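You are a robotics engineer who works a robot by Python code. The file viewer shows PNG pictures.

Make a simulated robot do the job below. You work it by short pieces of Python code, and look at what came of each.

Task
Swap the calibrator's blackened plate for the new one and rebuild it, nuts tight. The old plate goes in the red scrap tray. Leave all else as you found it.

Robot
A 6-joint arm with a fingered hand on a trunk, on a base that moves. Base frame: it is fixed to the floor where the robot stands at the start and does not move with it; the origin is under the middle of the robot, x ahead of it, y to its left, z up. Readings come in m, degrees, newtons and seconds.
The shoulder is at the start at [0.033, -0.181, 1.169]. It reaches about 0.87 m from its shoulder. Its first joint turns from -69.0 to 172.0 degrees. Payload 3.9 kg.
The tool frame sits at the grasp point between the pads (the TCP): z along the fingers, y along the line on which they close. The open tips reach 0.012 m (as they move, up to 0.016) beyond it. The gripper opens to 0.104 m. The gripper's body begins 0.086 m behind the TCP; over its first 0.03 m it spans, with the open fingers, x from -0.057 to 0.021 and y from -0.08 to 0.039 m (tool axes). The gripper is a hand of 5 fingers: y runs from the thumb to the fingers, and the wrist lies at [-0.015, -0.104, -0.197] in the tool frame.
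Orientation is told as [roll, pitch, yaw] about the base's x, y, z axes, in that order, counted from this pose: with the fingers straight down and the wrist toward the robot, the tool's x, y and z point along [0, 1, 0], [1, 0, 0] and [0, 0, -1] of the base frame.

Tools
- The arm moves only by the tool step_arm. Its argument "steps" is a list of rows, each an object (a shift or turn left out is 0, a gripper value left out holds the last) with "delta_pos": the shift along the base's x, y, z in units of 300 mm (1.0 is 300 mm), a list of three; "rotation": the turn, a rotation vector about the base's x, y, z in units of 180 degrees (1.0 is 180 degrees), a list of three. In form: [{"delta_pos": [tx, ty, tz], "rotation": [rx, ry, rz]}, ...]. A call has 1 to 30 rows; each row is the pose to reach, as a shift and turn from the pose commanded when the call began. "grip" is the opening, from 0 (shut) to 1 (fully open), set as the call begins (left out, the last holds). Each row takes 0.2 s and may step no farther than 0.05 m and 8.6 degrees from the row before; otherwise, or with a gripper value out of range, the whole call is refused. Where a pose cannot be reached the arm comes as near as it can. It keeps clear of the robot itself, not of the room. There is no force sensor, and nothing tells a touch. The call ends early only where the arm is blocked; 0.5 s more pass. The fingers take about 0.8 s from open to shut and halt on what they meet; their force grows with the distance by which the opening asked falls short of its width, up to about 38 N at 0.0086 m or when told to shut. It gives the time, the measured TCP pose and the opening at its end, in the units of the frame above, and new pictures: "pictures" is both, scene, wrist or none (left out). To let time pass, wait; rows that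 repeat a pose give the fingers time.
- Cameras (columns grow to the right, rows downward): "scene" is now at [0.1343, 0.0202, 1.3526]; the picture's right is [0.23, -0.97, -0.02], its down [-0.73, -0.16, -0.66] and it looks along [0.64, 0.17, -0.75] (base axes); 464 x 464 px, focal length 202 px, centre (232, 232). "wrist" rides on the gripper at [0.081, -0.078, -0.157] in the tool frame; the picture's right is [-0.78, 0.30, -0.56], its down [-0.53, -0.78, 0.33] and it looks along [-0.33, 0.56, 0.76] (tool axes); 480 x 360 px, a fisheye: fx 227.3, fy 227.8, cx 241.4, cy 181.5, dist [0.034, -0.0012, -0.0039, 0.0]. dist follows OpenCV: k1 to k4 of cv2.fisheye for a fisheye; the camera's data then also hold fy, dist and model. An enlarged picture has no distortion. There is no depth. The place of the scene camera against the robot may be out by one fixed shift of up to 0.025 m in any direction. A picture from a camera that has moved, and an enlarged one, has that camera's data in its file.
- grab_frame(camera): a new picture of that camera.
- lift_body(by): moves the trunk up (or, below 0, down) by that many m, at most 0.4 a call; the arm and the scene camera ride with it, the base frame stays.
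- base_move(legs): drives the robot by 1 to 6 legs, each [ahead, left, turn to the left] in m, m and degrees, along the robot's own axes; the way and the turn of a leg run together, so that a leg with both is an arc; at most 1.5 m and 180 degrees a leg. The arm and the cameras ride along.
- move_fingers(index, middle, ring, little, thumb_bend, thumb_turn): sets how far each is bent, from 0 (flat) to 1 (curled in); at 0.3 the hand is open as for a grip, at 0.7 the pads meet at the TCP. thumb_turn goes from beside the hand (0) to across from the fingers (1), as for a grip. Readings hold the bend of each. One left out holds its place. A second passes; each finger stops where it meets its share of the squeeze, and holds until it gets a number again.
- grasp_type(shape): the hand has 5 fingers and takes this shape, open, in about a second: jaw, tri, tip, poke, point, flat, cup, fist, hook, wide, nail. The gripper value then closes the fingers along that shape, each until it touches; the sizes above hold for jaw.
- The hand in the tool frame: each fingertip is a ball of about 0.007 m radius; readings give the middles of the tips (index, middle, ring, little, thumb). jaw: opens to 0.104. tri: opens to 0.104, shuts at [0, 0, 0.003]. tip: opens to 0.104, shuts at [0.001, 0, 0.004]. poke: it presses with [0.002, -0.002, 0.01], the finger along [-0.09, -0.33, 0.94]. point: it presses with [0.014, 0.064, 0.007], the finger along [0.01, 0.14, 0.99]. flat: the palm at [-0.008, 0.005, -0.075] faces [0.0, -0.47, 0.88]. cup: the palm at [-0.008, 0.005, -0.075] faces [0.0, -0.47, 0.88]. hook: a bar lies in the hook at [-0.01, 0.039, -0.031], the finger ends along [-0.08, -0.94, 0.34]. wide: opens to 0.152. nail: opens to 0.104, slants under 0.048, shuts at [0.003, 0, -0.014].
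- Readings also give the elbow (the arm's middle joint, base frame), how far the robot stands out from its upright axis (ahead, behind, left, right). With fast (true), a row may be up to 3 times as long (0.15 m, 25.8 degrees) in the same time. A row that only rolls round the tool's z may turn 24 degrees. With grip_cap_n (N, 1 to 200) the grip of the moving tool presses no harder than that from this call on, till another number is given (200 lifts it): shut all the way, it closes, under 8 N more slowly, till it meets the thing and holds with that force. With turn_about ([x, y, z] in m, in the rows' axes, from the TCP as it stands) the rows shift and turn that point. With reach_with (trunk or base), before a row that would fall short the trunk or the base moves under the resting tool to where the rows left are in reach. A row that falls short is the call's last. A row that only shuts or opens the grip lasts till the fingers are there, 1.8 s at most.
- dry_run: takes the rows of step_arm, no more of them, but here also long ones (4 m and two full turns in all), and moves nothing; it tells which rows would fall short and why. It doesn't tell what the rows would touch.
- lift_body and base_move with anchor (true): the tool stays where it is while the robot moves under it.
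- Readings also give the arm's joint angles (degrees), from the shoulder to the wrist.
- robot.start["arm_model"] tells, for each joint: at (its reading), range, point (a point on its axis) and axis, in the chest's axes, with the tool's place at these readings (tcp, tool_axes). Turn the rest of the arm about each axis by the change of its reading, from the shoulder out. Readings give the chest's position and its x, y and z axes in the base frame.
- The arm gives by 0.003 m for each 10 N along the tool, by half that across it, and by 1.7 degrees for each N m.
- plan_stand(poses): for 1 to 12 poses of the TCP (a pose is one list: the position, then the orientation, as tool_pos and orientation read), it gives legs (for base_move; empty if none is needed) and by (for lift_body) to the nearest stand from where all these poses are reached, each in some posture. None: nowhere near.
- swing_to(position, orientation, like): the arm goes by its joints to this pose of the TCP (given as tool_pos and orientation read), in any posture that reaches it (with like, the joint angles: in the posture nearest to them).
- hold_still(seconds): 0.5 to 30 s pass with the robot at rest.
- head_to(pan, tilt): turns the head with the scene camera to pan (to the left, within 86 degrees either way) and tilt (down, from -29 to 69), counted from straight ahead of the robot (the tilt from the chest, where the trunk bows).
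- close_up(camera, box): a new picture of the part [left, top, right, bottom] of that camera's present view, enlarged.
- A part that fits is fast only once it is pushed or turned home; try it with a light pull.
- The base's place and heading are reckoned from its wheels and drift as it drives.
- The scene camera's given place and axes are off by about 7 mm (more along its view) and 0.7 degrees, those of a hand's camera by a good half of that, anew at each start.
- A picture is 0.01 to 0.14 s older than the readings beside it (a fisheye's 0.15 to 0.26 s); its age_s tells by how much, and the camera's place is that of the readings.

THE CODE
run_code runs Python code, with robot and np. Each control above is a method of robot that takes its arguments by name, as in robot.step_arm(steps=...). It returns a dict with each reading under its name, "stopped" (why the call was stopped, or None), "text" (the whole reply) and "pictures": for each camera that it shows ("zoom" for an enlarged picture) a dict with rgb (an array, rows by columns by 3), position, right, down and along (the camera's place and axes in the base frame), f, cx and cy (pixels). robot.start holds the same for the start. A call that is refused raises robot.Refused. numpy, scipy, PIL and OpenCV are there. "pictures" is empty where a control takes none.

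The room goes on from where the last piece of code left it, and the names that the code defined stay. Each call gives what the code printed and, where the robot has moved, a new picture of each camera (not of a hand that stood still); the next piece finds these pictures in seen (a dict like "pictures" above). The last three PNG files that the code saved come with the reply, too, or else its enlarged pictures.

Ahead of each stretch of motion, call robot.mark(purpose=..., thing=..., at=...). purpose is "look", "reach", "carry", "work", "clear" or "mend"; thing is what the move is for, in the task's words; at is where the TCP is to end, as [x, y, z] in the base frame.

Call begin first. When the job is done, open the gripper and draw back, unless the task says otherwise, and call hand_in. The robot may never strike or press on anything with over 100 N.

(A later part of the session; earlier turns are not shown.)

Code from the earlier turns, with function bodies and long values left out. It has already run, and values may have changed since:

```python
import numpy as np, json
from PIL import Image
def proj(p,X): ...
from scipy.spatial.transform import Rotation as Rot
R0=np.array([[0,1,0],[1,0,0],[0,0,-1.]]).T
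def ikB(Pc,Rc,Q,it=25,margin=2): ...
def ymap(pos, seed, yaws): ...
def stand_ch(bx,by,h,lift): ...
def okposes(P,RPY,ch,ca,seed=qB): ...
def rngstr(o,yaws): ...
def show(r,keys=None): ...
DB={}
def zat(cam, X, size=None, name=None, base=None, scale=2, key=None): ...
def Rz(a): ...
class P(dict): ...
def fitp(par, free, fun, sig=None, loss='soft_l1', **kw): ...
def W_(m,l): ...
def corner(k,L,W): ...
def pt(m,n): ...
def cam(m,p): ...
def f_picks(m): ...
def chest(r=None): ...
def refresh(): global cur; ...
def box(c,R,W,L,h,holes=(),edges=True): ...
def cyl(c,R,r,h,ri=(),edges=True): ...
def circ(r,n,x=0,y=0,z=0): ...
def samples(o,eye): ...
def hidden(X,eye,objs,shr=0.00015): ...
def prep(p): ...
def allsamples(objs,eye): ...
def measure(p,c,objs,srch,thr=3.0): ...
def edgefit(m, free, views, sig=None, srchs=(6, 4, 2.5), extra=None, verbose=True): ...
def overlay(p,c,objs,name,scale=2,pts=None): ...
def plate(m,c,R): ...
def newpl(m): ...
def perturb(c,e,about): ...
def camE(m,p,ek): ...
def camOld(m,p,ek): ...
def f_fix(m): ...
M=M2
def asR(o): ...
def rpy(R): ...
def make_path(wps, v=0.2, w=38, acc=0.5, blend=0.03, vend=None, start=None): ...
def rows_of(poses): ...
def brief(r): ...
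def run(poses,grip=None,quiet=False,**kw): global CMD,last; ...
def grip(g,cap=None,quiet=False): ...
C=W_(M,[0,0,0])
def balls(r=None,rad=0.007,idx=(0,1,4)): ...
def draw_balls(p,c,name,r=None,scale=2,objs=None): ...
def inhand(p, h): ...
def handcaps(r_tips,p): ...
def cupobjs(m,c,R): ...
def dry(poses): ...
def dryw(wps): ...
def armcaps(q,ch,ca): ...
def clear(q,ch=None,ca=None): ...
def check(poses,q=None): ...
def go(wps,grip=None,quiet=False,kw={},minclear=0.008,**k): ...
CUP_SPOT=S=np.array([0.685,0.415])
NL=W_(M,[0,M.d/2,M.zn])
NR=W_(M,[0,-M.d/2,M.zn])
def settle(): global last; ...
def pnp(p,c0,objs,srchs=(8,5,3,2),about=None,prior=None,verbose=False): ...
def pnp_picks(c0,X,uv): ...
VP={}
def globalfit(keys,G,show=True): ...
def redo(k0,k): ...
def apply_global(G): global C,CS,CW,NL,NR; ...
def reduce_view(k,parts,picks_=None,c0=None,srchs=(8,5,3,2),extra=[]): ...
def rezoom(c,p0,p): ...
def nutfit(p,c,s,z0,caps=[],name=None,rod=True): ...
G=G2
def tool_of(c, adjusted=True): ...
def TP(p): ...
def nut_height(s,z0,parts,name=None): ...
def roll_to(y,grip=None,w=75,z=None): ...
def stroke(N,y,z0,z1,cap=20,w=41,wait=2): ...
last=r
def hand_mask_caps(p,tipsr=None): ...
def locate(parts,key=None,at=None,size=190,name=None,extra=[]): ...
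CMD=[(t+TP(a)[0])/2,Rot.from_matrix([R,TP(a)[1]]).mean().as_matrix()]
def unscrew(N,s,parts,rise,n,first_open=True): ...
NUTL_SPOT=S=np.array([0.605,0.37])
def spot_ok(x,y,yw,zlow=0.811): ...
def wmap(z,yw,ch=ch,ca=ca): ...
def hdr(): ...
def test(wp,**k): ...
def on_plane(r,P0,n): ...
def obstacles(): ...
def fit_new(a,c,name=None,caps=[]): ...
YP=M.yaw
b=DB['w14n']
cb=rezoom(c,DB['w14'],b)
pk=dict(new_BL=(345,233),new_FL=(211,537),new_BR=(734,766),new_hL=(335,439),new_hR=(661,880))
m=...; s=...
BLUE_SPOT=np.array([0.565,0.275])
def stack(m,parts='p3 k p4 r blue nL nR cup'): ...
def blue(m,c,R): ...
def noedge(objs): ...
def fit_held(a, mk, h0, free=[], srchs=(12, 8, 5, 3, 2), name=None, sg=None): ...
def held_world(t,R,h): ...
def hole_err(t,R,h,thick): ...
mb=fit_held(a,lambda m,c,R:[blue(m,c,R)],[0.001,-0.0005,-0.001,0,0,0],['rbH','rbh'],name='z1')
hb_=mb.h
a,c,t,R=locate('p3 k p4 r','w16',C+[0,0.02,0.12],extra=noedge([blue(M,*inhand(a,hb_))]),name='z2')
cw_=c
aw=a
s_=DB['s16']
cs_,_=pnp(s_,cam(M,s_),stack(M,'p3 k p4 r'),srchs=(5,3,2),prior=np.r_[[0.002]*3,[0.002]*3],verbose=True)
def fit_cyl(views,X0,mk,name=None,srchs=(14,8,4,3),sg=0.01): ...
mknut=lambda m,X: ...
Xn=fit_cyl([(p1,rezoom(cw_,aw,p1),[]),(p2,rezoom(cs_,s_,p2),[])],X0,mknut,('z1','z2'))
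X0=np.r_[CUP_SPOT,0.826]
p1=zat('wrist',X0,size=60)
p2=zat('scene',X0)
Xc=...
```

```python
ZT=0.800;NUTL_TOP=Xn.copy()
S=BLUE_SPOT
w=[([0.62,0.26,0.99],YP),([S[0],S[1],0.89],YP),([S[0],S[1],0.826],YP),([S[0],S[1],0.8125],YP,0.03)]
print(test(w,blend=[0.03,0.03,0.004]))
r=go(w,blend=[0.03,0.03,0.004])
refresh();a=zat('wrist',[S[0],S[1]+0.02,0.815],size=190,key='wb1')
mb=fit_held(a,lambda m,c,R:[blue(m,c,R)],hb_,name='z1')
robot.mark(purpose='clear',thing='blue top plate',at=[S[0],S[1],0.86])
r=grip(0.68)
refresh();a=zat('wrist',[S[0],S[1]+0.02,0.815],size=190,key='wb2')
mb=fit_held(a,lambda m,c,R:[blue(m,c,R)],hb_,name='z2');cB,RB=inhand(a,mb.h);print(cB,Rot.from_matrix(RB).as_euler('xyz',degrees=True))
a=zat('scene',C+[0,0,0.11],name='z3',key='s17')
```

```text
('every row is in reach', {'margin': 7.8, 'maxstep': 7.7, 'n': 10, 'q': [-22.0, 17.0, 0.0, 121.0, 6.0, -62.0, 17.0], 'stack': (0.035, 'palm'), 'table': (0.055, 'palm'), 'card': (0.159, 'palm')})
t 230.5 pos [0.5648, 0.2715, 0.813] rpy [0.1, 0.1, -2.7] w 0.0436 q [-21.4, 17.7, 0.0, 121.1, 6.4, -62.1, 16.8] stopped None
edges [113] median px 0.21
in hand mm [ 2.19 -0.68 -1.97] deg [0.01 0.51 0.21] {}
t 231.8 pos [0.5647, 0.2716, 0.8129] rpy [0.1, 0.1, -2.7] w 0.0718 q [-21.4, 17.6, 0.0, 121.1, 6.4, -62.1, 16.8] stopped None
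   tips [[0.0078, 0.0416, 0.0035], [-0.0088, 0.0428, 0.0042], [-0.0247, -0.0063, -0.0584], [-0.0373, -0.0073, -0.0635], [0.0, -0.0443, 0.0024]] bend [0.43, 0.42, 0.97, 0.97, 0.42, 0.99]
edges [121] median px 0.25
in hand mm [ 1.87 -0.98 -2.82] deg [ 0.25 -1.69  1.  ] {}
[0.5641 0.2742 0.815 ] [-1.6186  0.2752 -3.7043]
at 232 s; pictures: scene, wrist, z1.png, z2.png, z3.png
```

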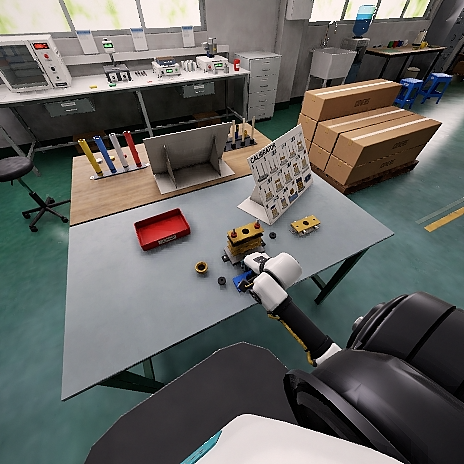

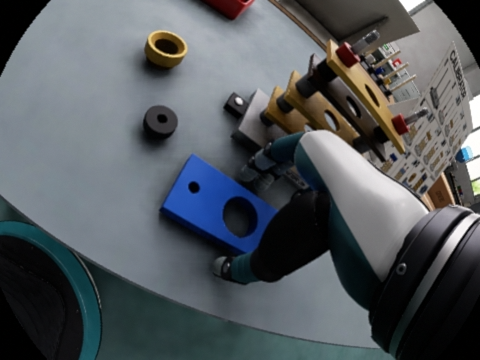

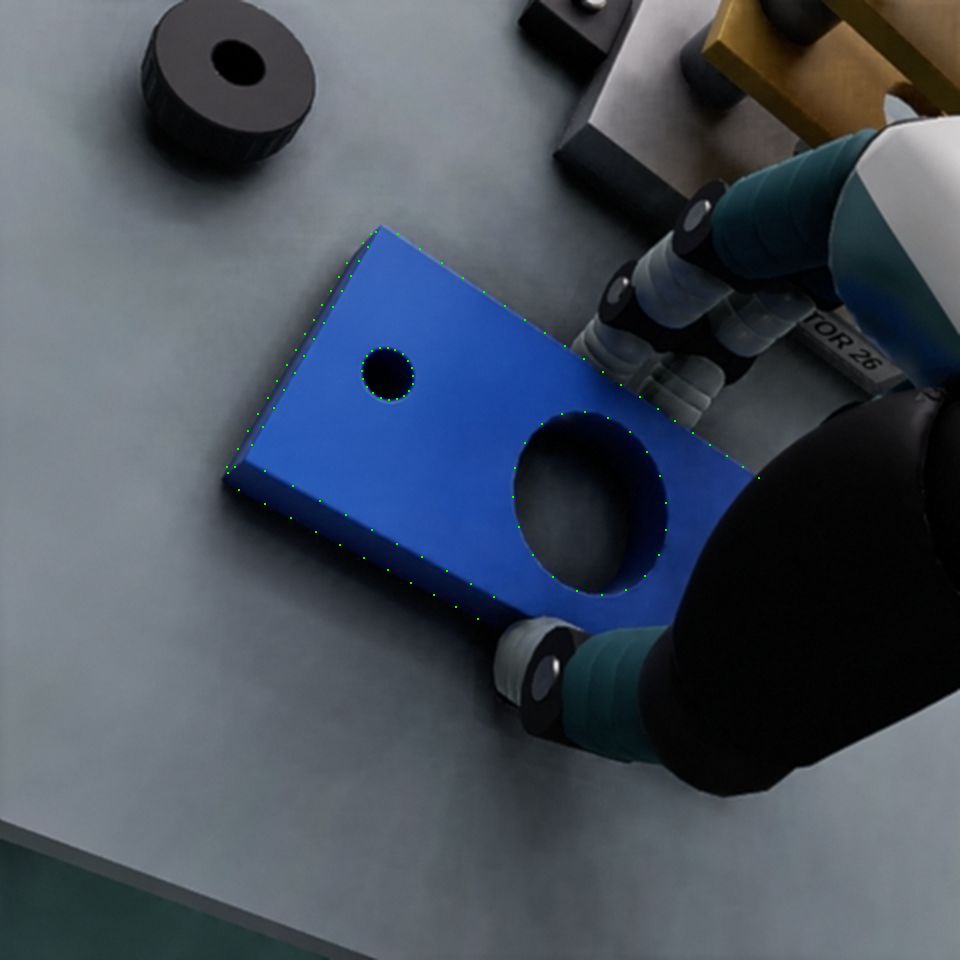

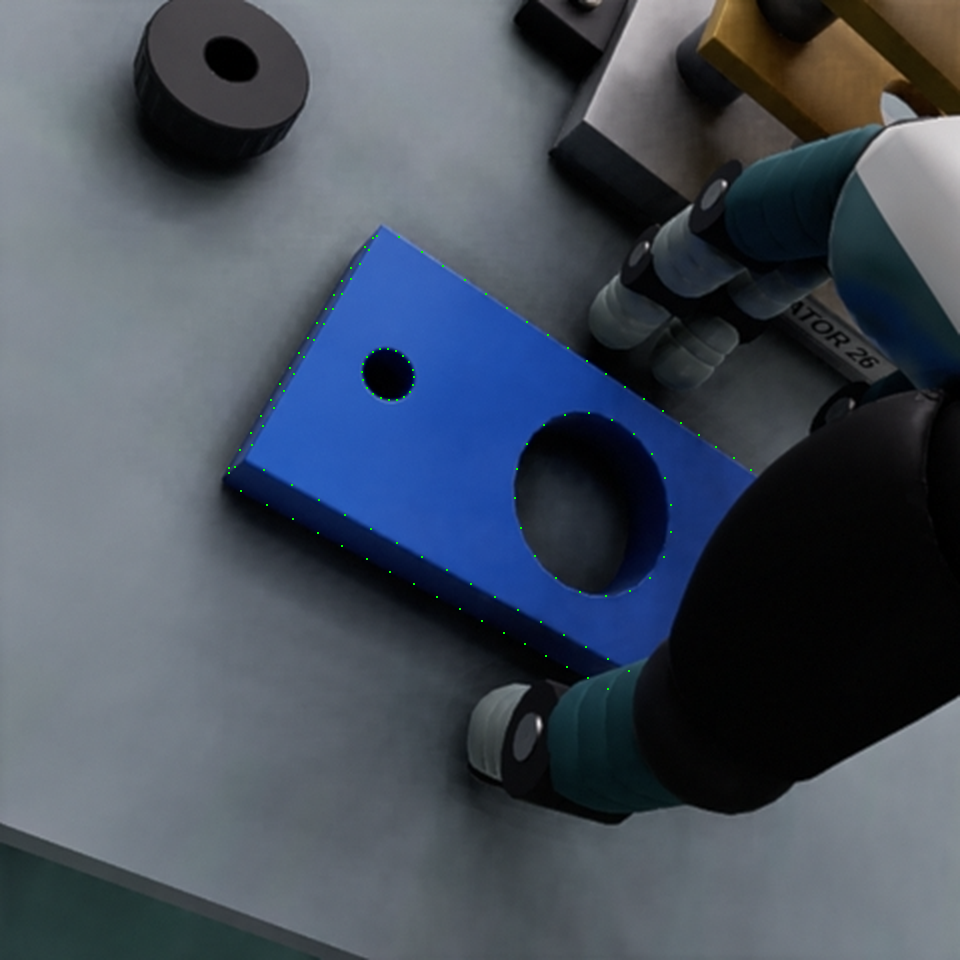

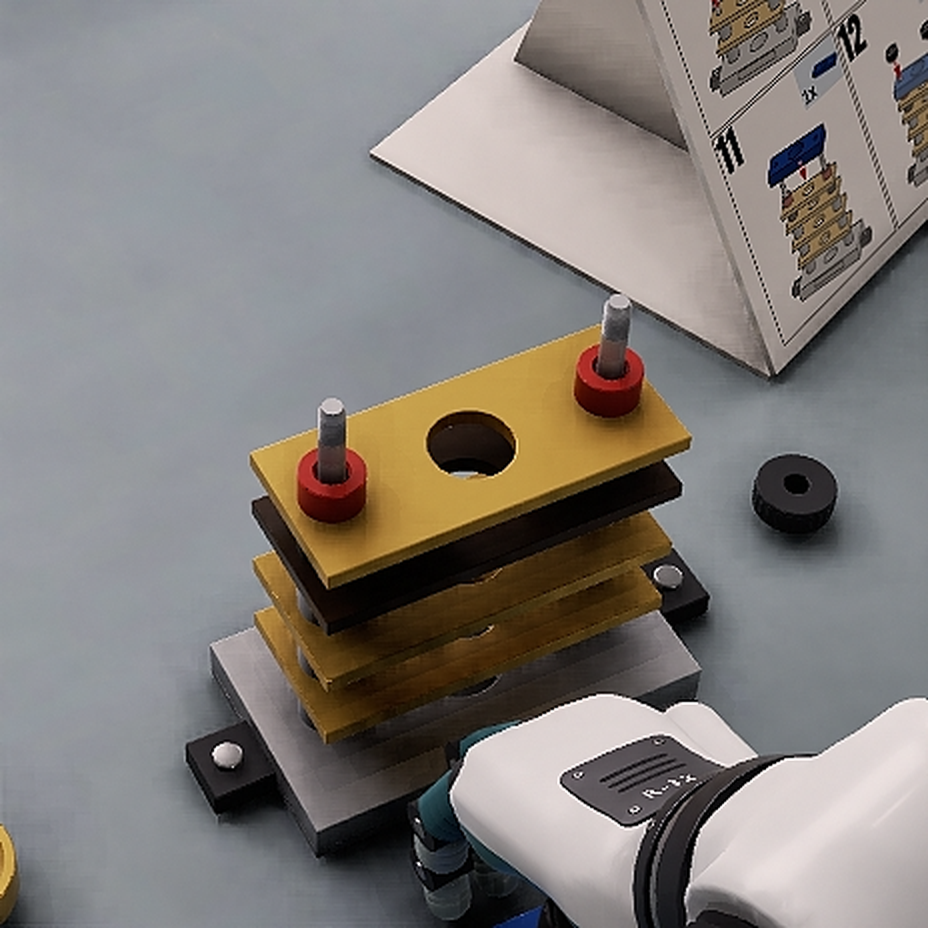

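```python
s_=DB['s17'];s_['mask']=[[(400,860),(450,740),(600,690),(928,690),(928,928),(400,928)]]
cs_,_=pnp(s_,cam(M,s_),stack(M,'p3 k p4 r'),srchs=(5,3,2),prior=np.r_[[0.002]*3,[0.002]*3],verbose=True)
m=P(M);m.update(sL=np.zeros(2),sR=np.zeros(2),rt=0.003,tL=np.zeros(2),tR=np.zeros(2),rod=0.004,hr=M.zb-M.tb-M.z4)
def f(m):
    o=[]
    for s,d,tt in ((1,m.sL,m.tL),(-1,m.sR,m.tR)):
        o.append(cyl(W_(m,[d[0],s*m.d/2+d[1],m.z4+m.hr]),np.eye(3),m.rs,m.hr,(m.rsi,)))
        o.append(cyl(W_(m,[tt[0],s*m.d/2+tt[1],m.zr]),np.eye(3),m.rt,0.0003))
        o.append(cyl(W_(m,[tt[0],s*m.d/2+tt[1],m.zr-0.004]),np.eye(3),m.rod,0.022,edges=False))
    return cs_,o
m=edgefit(m,['sL','sR','rs','rsi','zr','rt','tL','tR'],[(s_,f)],{'tL':(0,0.0002),'tR':(0,0.0002)},srchs=(4,3,2))
print({k:np.round(m[k],4) for k in ['sL','sR','rs','rsi','zr','rt','tL','tR','hr']},M.zn)
overlay(s_,*f(m),'z1')
im=Image.fromarray(s_['rgb']).crop((135,190,200,270)).resize((780,960),Image.LANCZOS);im.save('z2.png')
a=zat('wrist',NL-[0,0,0.015],size=70,name='z3')
```

```text
pnp n 457 med 0.15 shift mm [ 0.7  -0.08 -0.43] deg [ 0.   -0.01  0.05]
edges [300] median px 0.16
{'sL': array([ 0.    , -0.0002]), 'sR': array([-0.0001, -0.0002]), 'rs': np.float64(0.0098), 'rsi': np.float64(0.0055), 'zr': np.float64(0.1583), 'rt': np.float64(0.0028), 'tL': array([-0., -0.]), 'tR': array([-0.    , -0.0001]), 'hr': np.float64(0.012)} 0.16069127142401468
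at 232 s; pictures: z1.png, z2.png, z3.png
```

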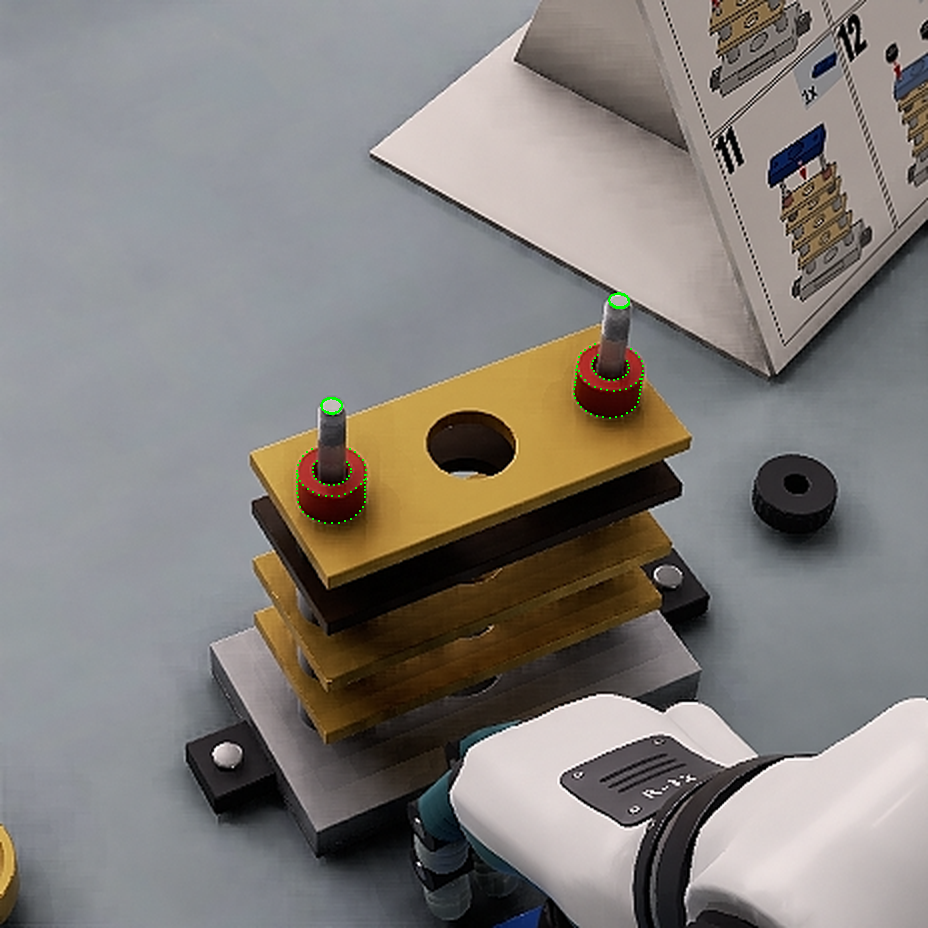

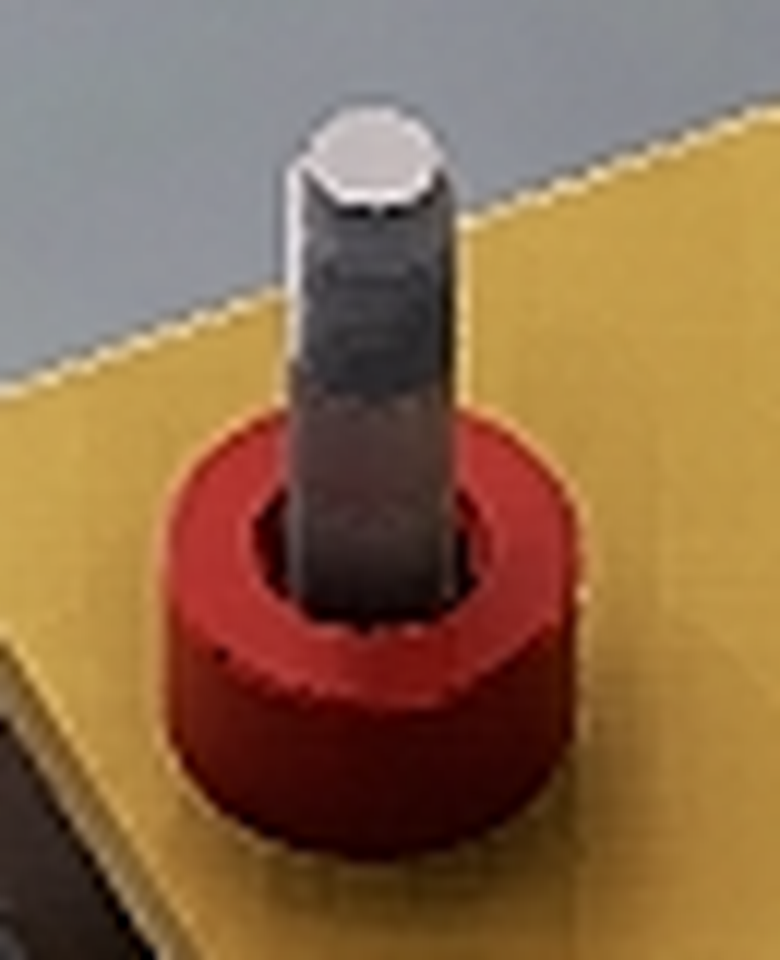

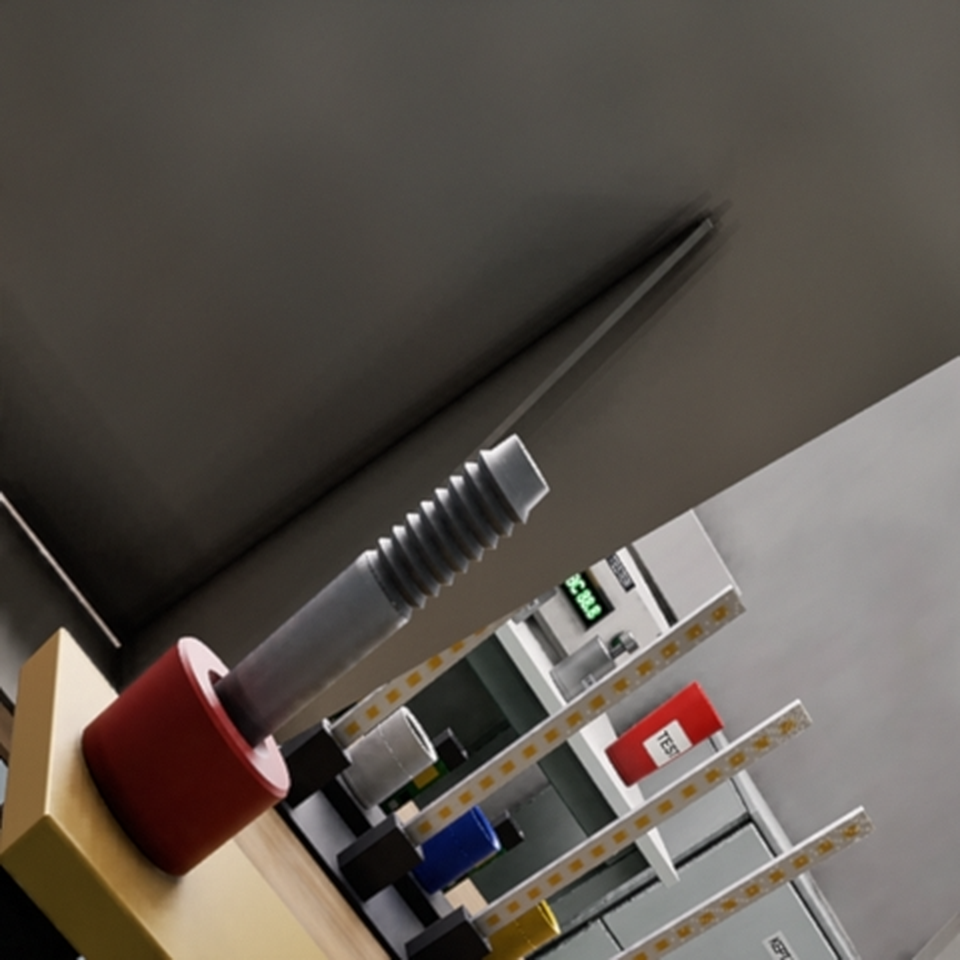

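```python
M.update(zr=0.1583,rs=0.0098,hr=0.012)
cB=np.array([0.5643,0.2745,ZT+M.tb]);yB=-3.0
def on_blue(s,d=0.044): return cB+Rz(yB)@[0,s*d,0]
def go2(wp,k,grip,**kw):
    # one flowing path; the opening changes after its first k rows
    ps=make_path(wp,**kw);c=check(ps);assert c and min(c[x][0] for x in('stack','table','card'))>0.008,c
    d=dry(ps);assert 'every' in d,d
    run(ps[:k],quiet=True);return run(ps[k:],grip=grip)
Z4=M.zt+M.z4;print(Z4)
robot.mark(purpose='reach',thing='left red spacer',at=[NL[0],NL[1],Z4+0.0122])
r=go2([([S[0],S[1],0.89],YP),([0.62,0.28,0.985],YP),([NL[0],NL[1],0.985],YP),([NL[0],NL[1],0.95],YP,0.1),([NL[0],NL[1],Z4+0.0122],YP,0.05)],3,0.34,blend=[0.03,0.03,0.012,0.003])
r=grip(0,cap=8)
refresh()
a,c,t,R=locate('p3 k p4 r','w18',NL-[0,0.02,0.05],size=170,name='z1')
b=zat('wrist',NL-[0,0,0.03],size=80,name='z2')
```

```text
0.9221853695030318
t 235.6 pos [0.6817, 0.2777, 0.9355] rpy [0.1, 0.2, -2.7] w 0.032 q [7.1, 16.4, 0.0, 118.9, 10.6, -88.0, 12.6] stopped None
t 236.9 pos [0.6817, 0.2777, 0.9358] rpy [0.1, 0.1, -2.7] w 0.0097 q [7.1, 16.4, 0.0, 119.0, 10.6, -88.1, 12.6] stopped None
   tips [[0.0088, 0.0128, 0.0051], [-0.0089, 0.0142, 0.0039], [-0.0245, -0.0069, -0.0581], [-0.0357, -0.0079, -0.0643], [-0.0008, -0.0139, 0.0029]] bend [0.64, 0.65, 0.97, 0.98, 0.66, 1.0]
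pnp n 325 med 0.24 shift mm [ 0.35  0.03 -1.7 ] deg [ 0.02 -0.02 -0.01]
tool by stack [0.6815 0.2787 0.935 ] [ 0.04 -0.01 -2.69] | by camera reading [0.6812 0.2786 0.9367] [ 0.01  0.01 -2.68] | cmd [0.6825 0.2792 0.9344] [ 0.    0.   -2.83]
at 237 s; pictures: scene, wrist, z1.png, z2.png
```

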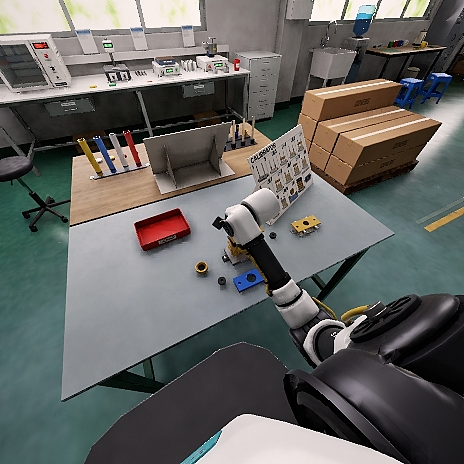

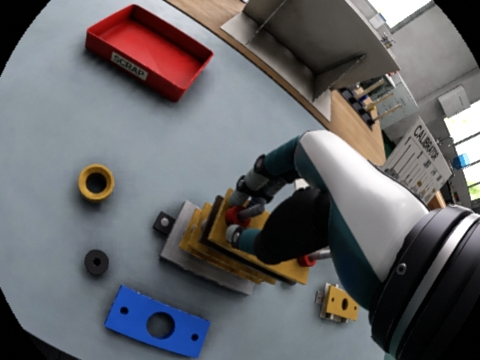

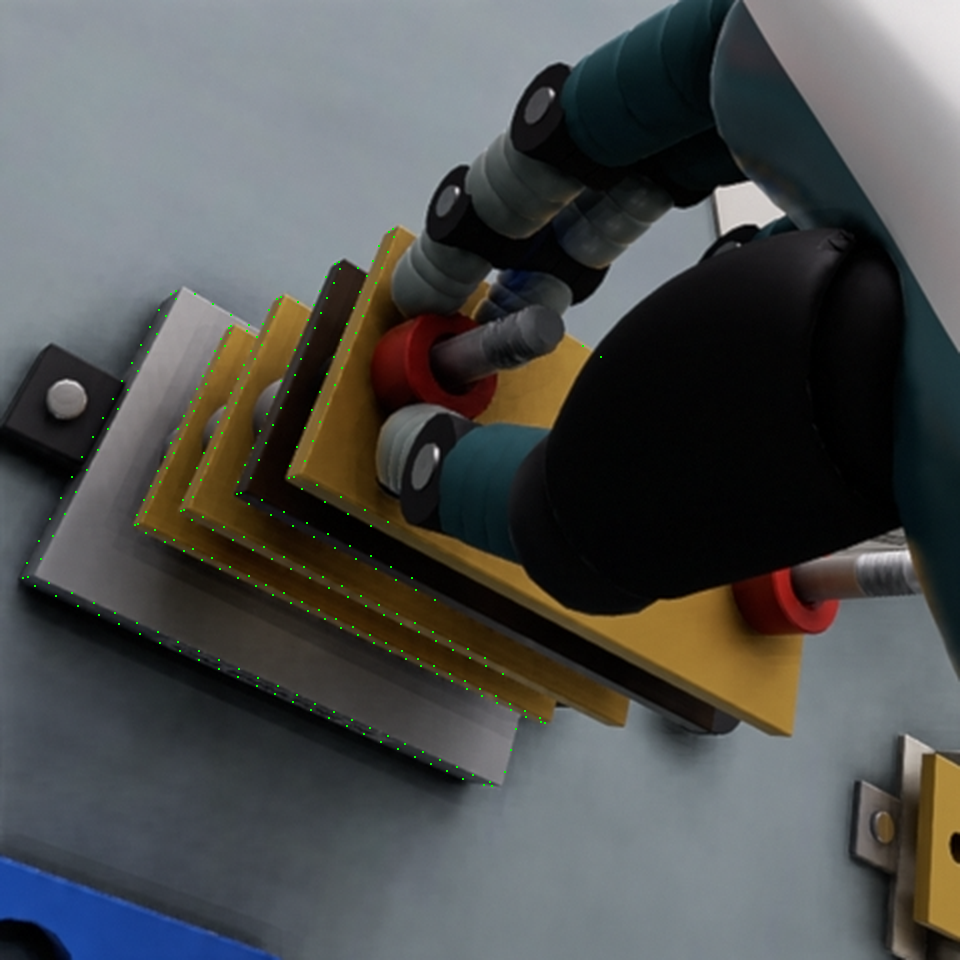

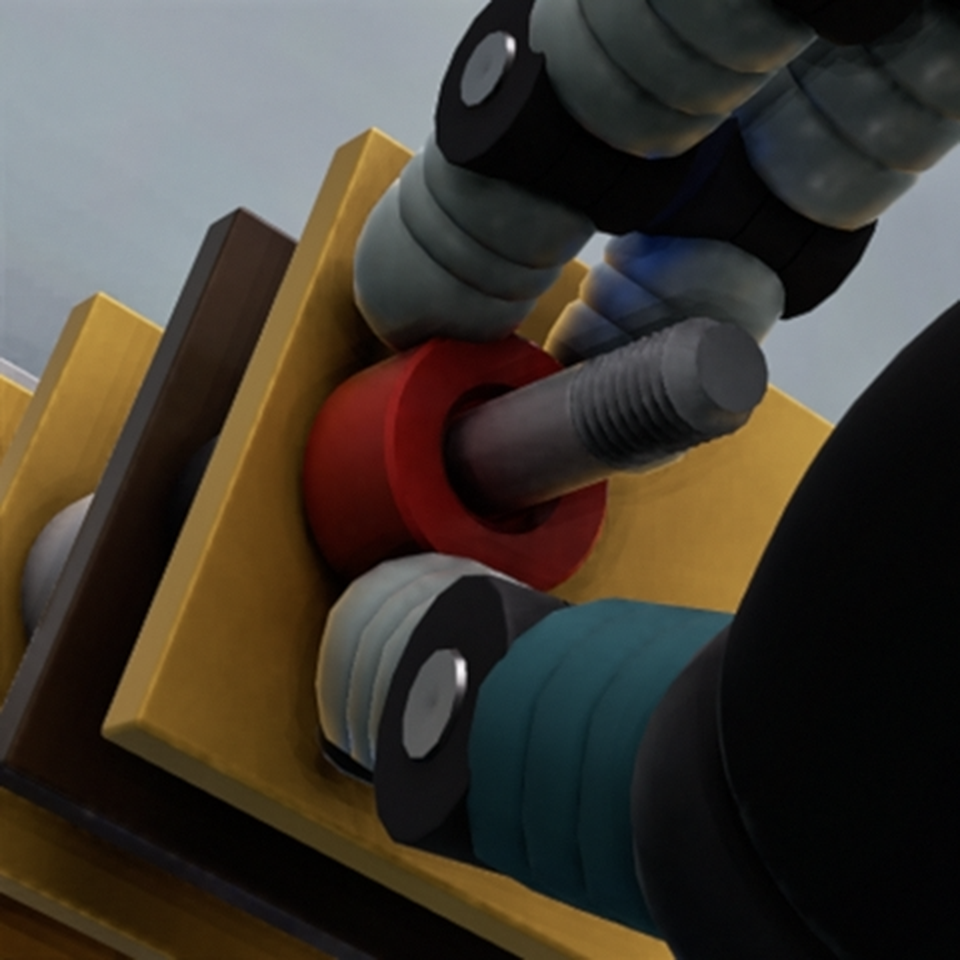

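```python
def fit_flat(p,c,mk,X0,yaw0,free_z=False,caps=[],name=None,srchs=(14,8,4,2)):
    m=P(M);m.update(xy=np.array(X0[:2],float),zz=float(X0[2]),yw=float(yaw0))
    f=lambda m:(c,[mk(m,np.r_[m.xy,m.zz],Rz(m.yw))]+caps)
    m=edgefit(m,['xy','yw']+(['zz'] if free_z else []),[(p,f)],None,srchs=srchs);print('flat',m.xy,round(m.zz,4),round(m.yw,2))
    if name: overlay(p,*f(m),name)
    return np.r_[m.xy,m.zz],m.yw
b=zat('wrist',cB,size=120);cB,yB=fit_flat(b,rezoom(c,a,b),blue,cB,yB,name='z3')
T=on_blue(1)
robot.mark(purpose='carry',thing='left red spacer',at=[T[0],T[1],T[2]+0.013])
r=go([([NL[0],NL[1],0.975],YP,0.05),([NL[0],NL[1],0.984],YP,0.08)]);print(r['fingertips'])
mksp=lambda h:(lambda m,c,R:[cyl(c,R,m.rs,h,(m.rsi,))])
refresh();b=zat('wrist',CMD[0],size=80)
ms=fit_held(b,mksp(0.012),[0,0.001,0.001,0,0,0],name='z1',sg=np.r_[0.003,0.003,0.0007,0.15,0.15,0.001])
```

```text
edges [180] median px 0.51
flat [0.5642 0.2752] 0.8142 -2.96
t 238.6 pos [0.6824, 0.2783, 0.9846] rpy [0.1, 0.1, -2.7] w 0.0104 q [12.0, 18.3, 0.0, 123.1, 13.1, -96.7, 14.2] stopped None
[[0.009, 0.0112, 0.0036], [-0.0073, 0.0142, 0.0037], [-0.0249, -0.0041, -0.0654], [-0.0371, -0.0065, -0.0697], [-0.0008, -0.0139, 0.0029]]
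edges [45] median px 0.23
in hand mm [-0.04  1.72  0.42] deg [ 0.23  0.47 -0.  ] {}
at 239 s; pictures: scene, wrist, z3.png, z1.png
```

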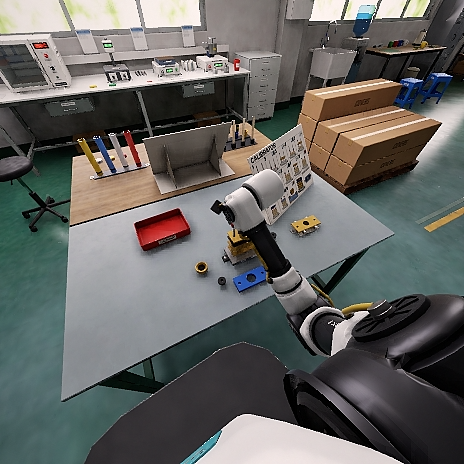

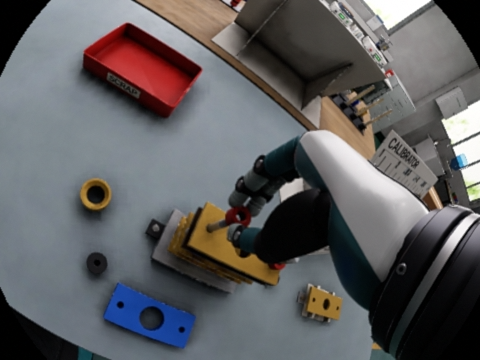

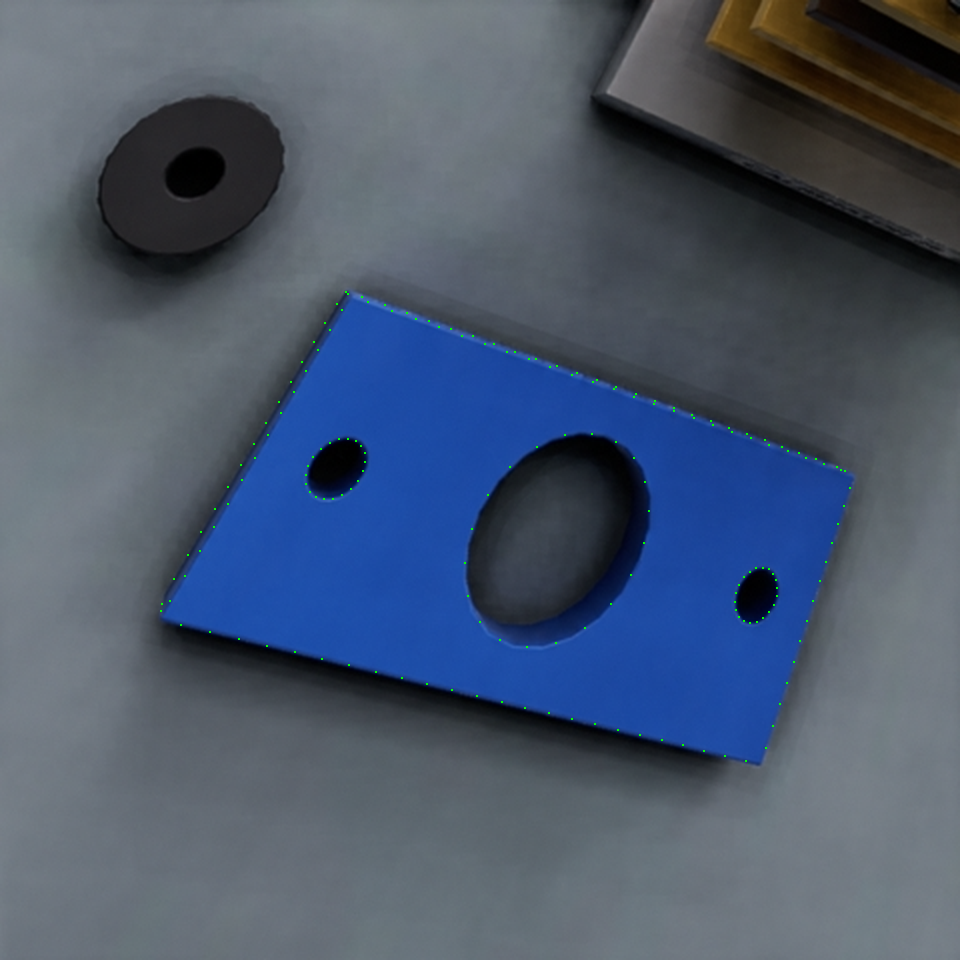

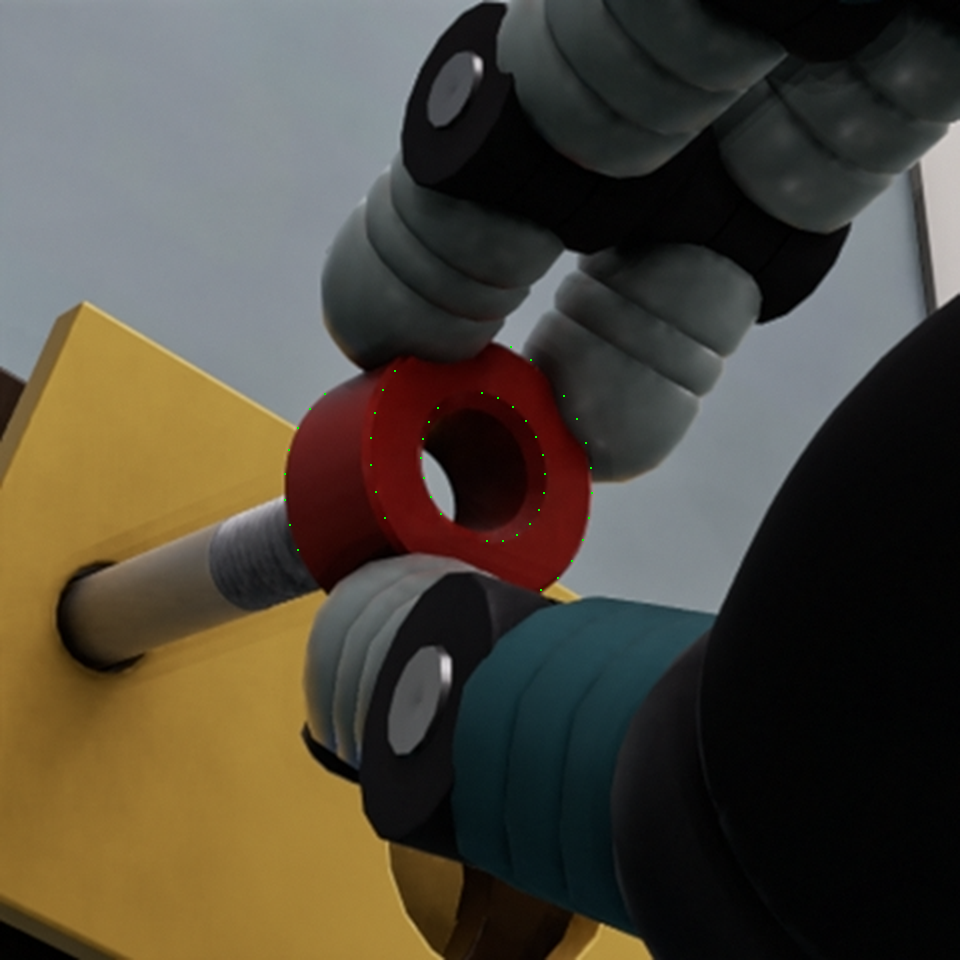

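```python
def tcp_for(X,h,yaw):
    # where the TCP must be for the held thing's top middle to be at X
    return np.array(X)-asR(yaw)@h[:3]
T=tcp_for(on_blue(1,0.046)+[0,0,0.012],ms.h,YP);T[2]-=0.0003;print(T)
w=[([0.62,0.305,0.98],YP),([T[0],T[1],0.88],YP),(T+[0,0,0.012],YP),(T,YP,0.03)]
r=go(w,blend=[0.03,0.02,0.004])
robot.mark(purpose='clear',thing='left red spacer',at=[T[0],T[1],0.87])
r=grip(0.34)
refresh();b=zat('wrist',T,size=120,name='z1')
robot.mark(purpose='reach',thing='right red spacer',at=[NR[0],NR[1],Z4+0.0118])
r=go([([T[0],T[1],0.88],YP),([0.625,0.25,0.985],YP),([NR[0],NR[1],0.985],YP),([NR[0],NR[1],0.95],YP,0.1),([NR[0],NR[1],Z4+0.0118],YP,0.05)],blend=[0.03,0.03,0.012,0.003])
r=grip(0,cap=8)
refresh()
a,c,t,R=locate('p3 k p4 r','w19',NR+[0,0.03,-0.05],size=170,name='z3')
b=zat('wrist',NR-[0,0,0.03],size=80,name='z2')
```

```text
[0.5649 0.3212 0.8263]
t 241.7 pos [0.5652, 0.3197, 0.8281] rpy [0.2, 0.1, -2.7] w 0.0111 q [-18.6, 4.0, 0.0, 124.1, -1.4, -68.2, 8.5] stopped None
t 243.1 pos [0.5655, 0.3195, 0.8265] rpy [0.1, 0.1, -2.7] w 0.0369 q [-18.5, 3.7, 0.0, 123.9, -1.5, -68.0, 8.3] stopped None
   tips [[0.0096, 0.0257, 0.0028], [-0.0091, 0.0246, 0.0026], [-0.0253, -0.0068, -0.0588], [-0.0356, -0.0075, -0.0631], [-0.0003, -0.0257, 0.0031]] bend [0.55, 0.57, 0.97, 0.97, 0.56, 1.0]
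t 246.6 pos [0.6777, 0.187, 0.9346] rpy [0.1, 0.1, -2.7] w 0.0354 q [-0.5, 42.4, 0.0, 115.6, 30.4, -73.5, 23.5] stopped None
t 247.8 pos [0.6793, 0.1875, 0.9354] rpy [0.1, 0.1, -2.7] w 0.0091 q [-0.5, 42.4, 0.0, 115.7, 30.4, -73.4, 23.5] stopped None
   tips [[0.0084, 0.0126, 0.0049], [-0.0086, 0.0117, 0.0055], [-0.025, -0.0067, -0.0552], [-0.0371, -0.0089, -0.0611], [0.0003, -0.0167, 0.0038]] bend [0.64, 0.65, 0.95, 0.96, 0.65, 1.0]
pnp n 244 med 0.47 shift mm [ 0.66 -0.43 -5.19] deg [-0.85  1.09 -0.31]
tool by stack [0.6801 0.1871 0.9305] [-0.83  1.01 -3.01] | by camera reading [0.6791 0.1871 0.935 ] [ 0.07 -0.03 -2.69] | cmd [0.678  0.1869 0.934 ] [ 0.    0.   -2.83]
at 248 s; pictures: scene, wrist, z1.png, z3.png, z2.png
```

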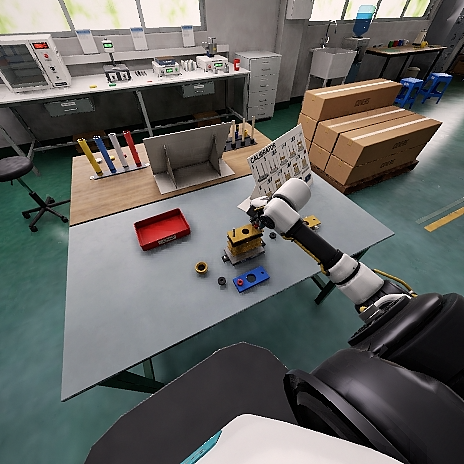

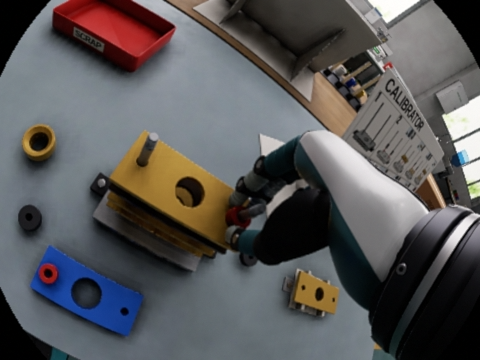

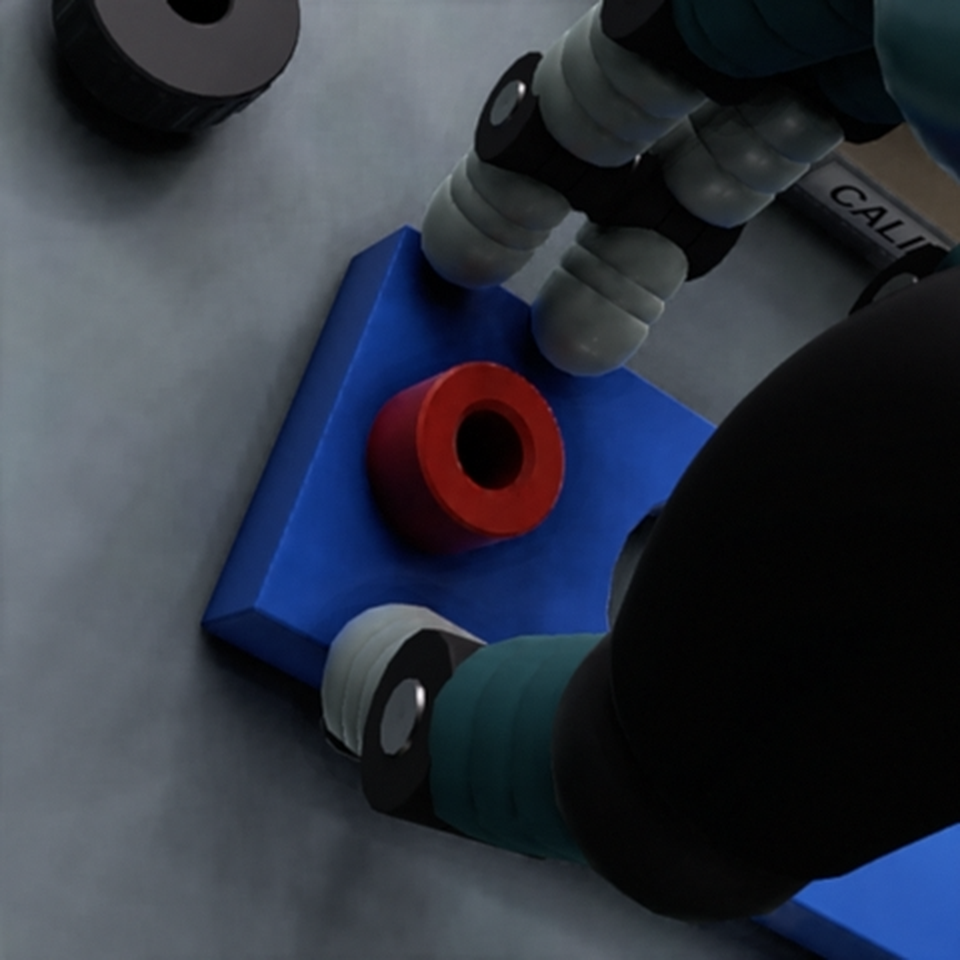

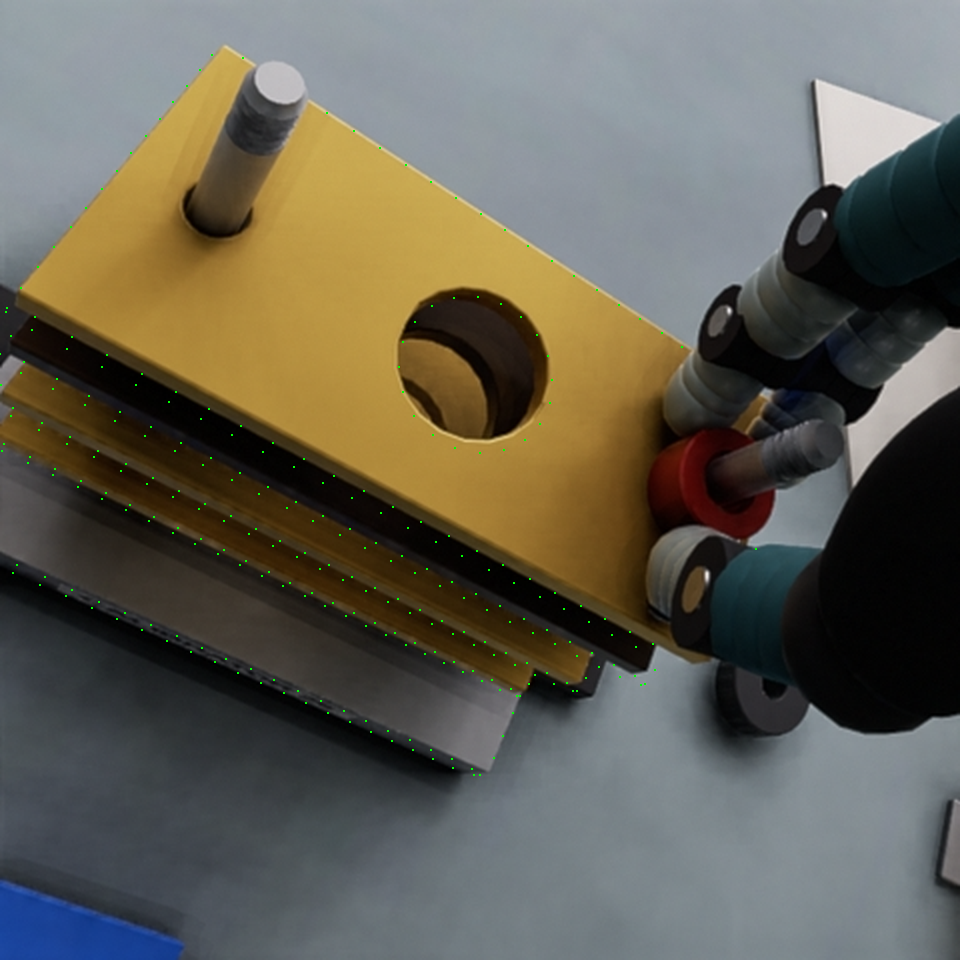

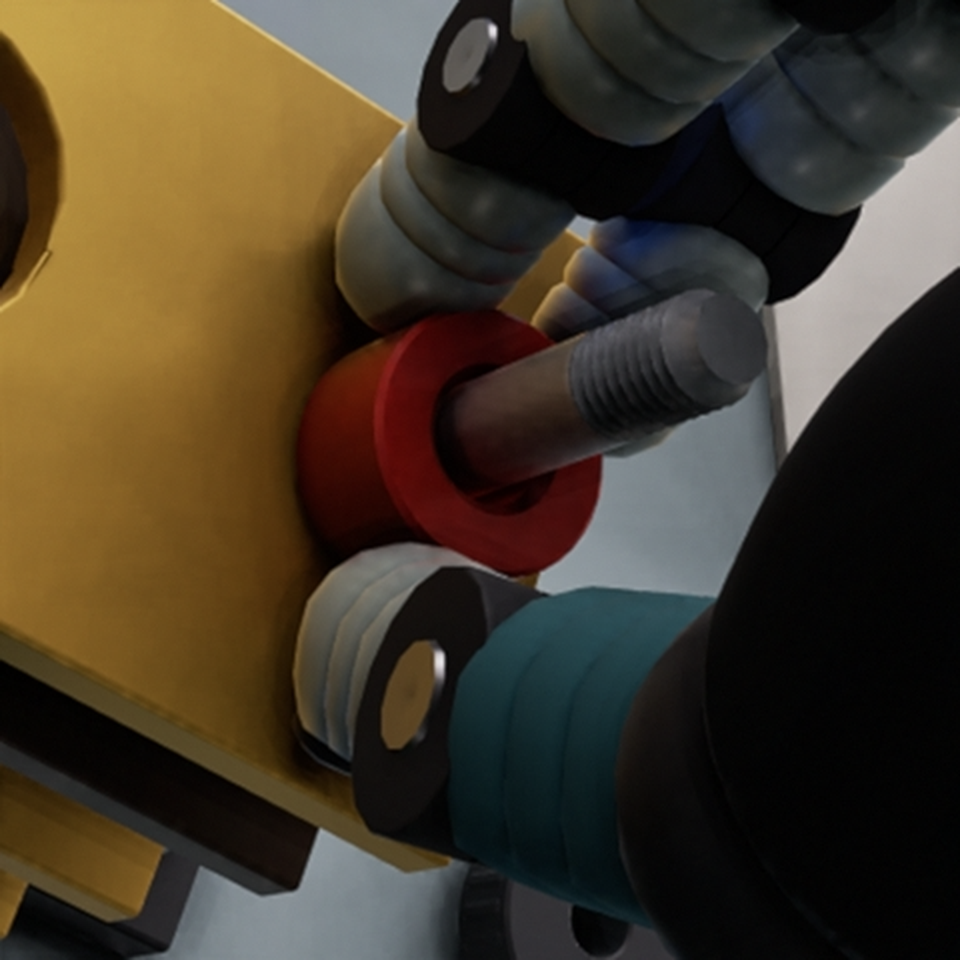

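```python
VP.pop('w19')
T=on_blue(-1,0.046)
robot.mark(purpose='carry',thing='right red spacer',at=[T[0],T[1],T[2]+0.013])
r=go([([NR[0],NR[1],0.975],YP,0.05),([NR[0],NR[1],0.984],YP,0.08)]);print(r['fingertips'])
refresh();b=zat('wrist',CMD[0],size=80)
ms=fit_held(b,mksp(0.012),[0,0.0,0.0005,0,0,0],name='z1',sg=np.r_[0.003,0.003,0.0007,0.15,0.15,0.001])
assert np.abs(ms.h[:3]).max()<0.004 and np.abs(np.degrees(ms.h[3:])).max()<6
T=tcp_for(on_blue(-1,0.046)+[0,0,0.012],ms.h,YP);T[2]-=0.0003;print(T)
w=[([0.625,0.235,0.975],YP),([T[0],T[1],0.875],YP),(T+[0,0,0.012],YP),(T,YP,0.03)]
r=go(w,blend=[0.03,0.02,0.004])
robot.mark(purpose='clear',thing='right red spacer',at=[T[0],T[1],0.87])
r=grip(0.34)
refresh();b=zat('wrist',T+[0,0.04,0],size=200,name='z2')
a=zat('scene',C+[0,0,0.11],name='z3',key='s20')
```

```text
t 249.4 pos [0.6771, 0.1867, 0.9828] rpy [0.1, 0.1, -2.7] w 0.0108 q [1.2, 50.1, 0.0, 120.5, 36.2, -77.1, 29.1] stopped None
[[0.01, 0.0123, 0.0051], [-0.0086, 0.0122, 0.0044], [-0.0238, -0.0056, -0.0652], [-0.0378, -0.0058, -0.0704], [0.0005, -0.0152, 0.0027]]
edges [51] median px 0.37
in hand mm [-0.12  1.23 -0.13] deg [ 1.47  0.86 -0.  ] {}
[0.5606 0.2294 0.8258]
t 251.9 pos [0.561, 0.2286, 0.8261] rpy [0.1, 0.0, -2.7] w 0.0107 q [-26.4, 33.0, 0.0, 121.8, 12.9, -56.6, 27.3] stopped None
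t 253.8 pos [0.5612, 0.2285, 0.8258] rpy [0.2, 0.0, -2.7] w 0.0358 q [-26.4, 33.0, 0.0, 121.8, 12.9, -56.5, 27.3] stopped None
   tips [[0.0093, 0.0238, 0.0041], [-0.0086, 0.0243, 0.0049], [-0.0249, -0.007, -0.0563], [-0.036, -0.0086, -0.0621], [-0.0001, -0.0261, 0.0033]] bend [0.56, 0.57, 0.95, 0.96, 0.55, 1.0]
at 254 s; pictures: scene, wrist, z1.png, z2.png, z3.png
```

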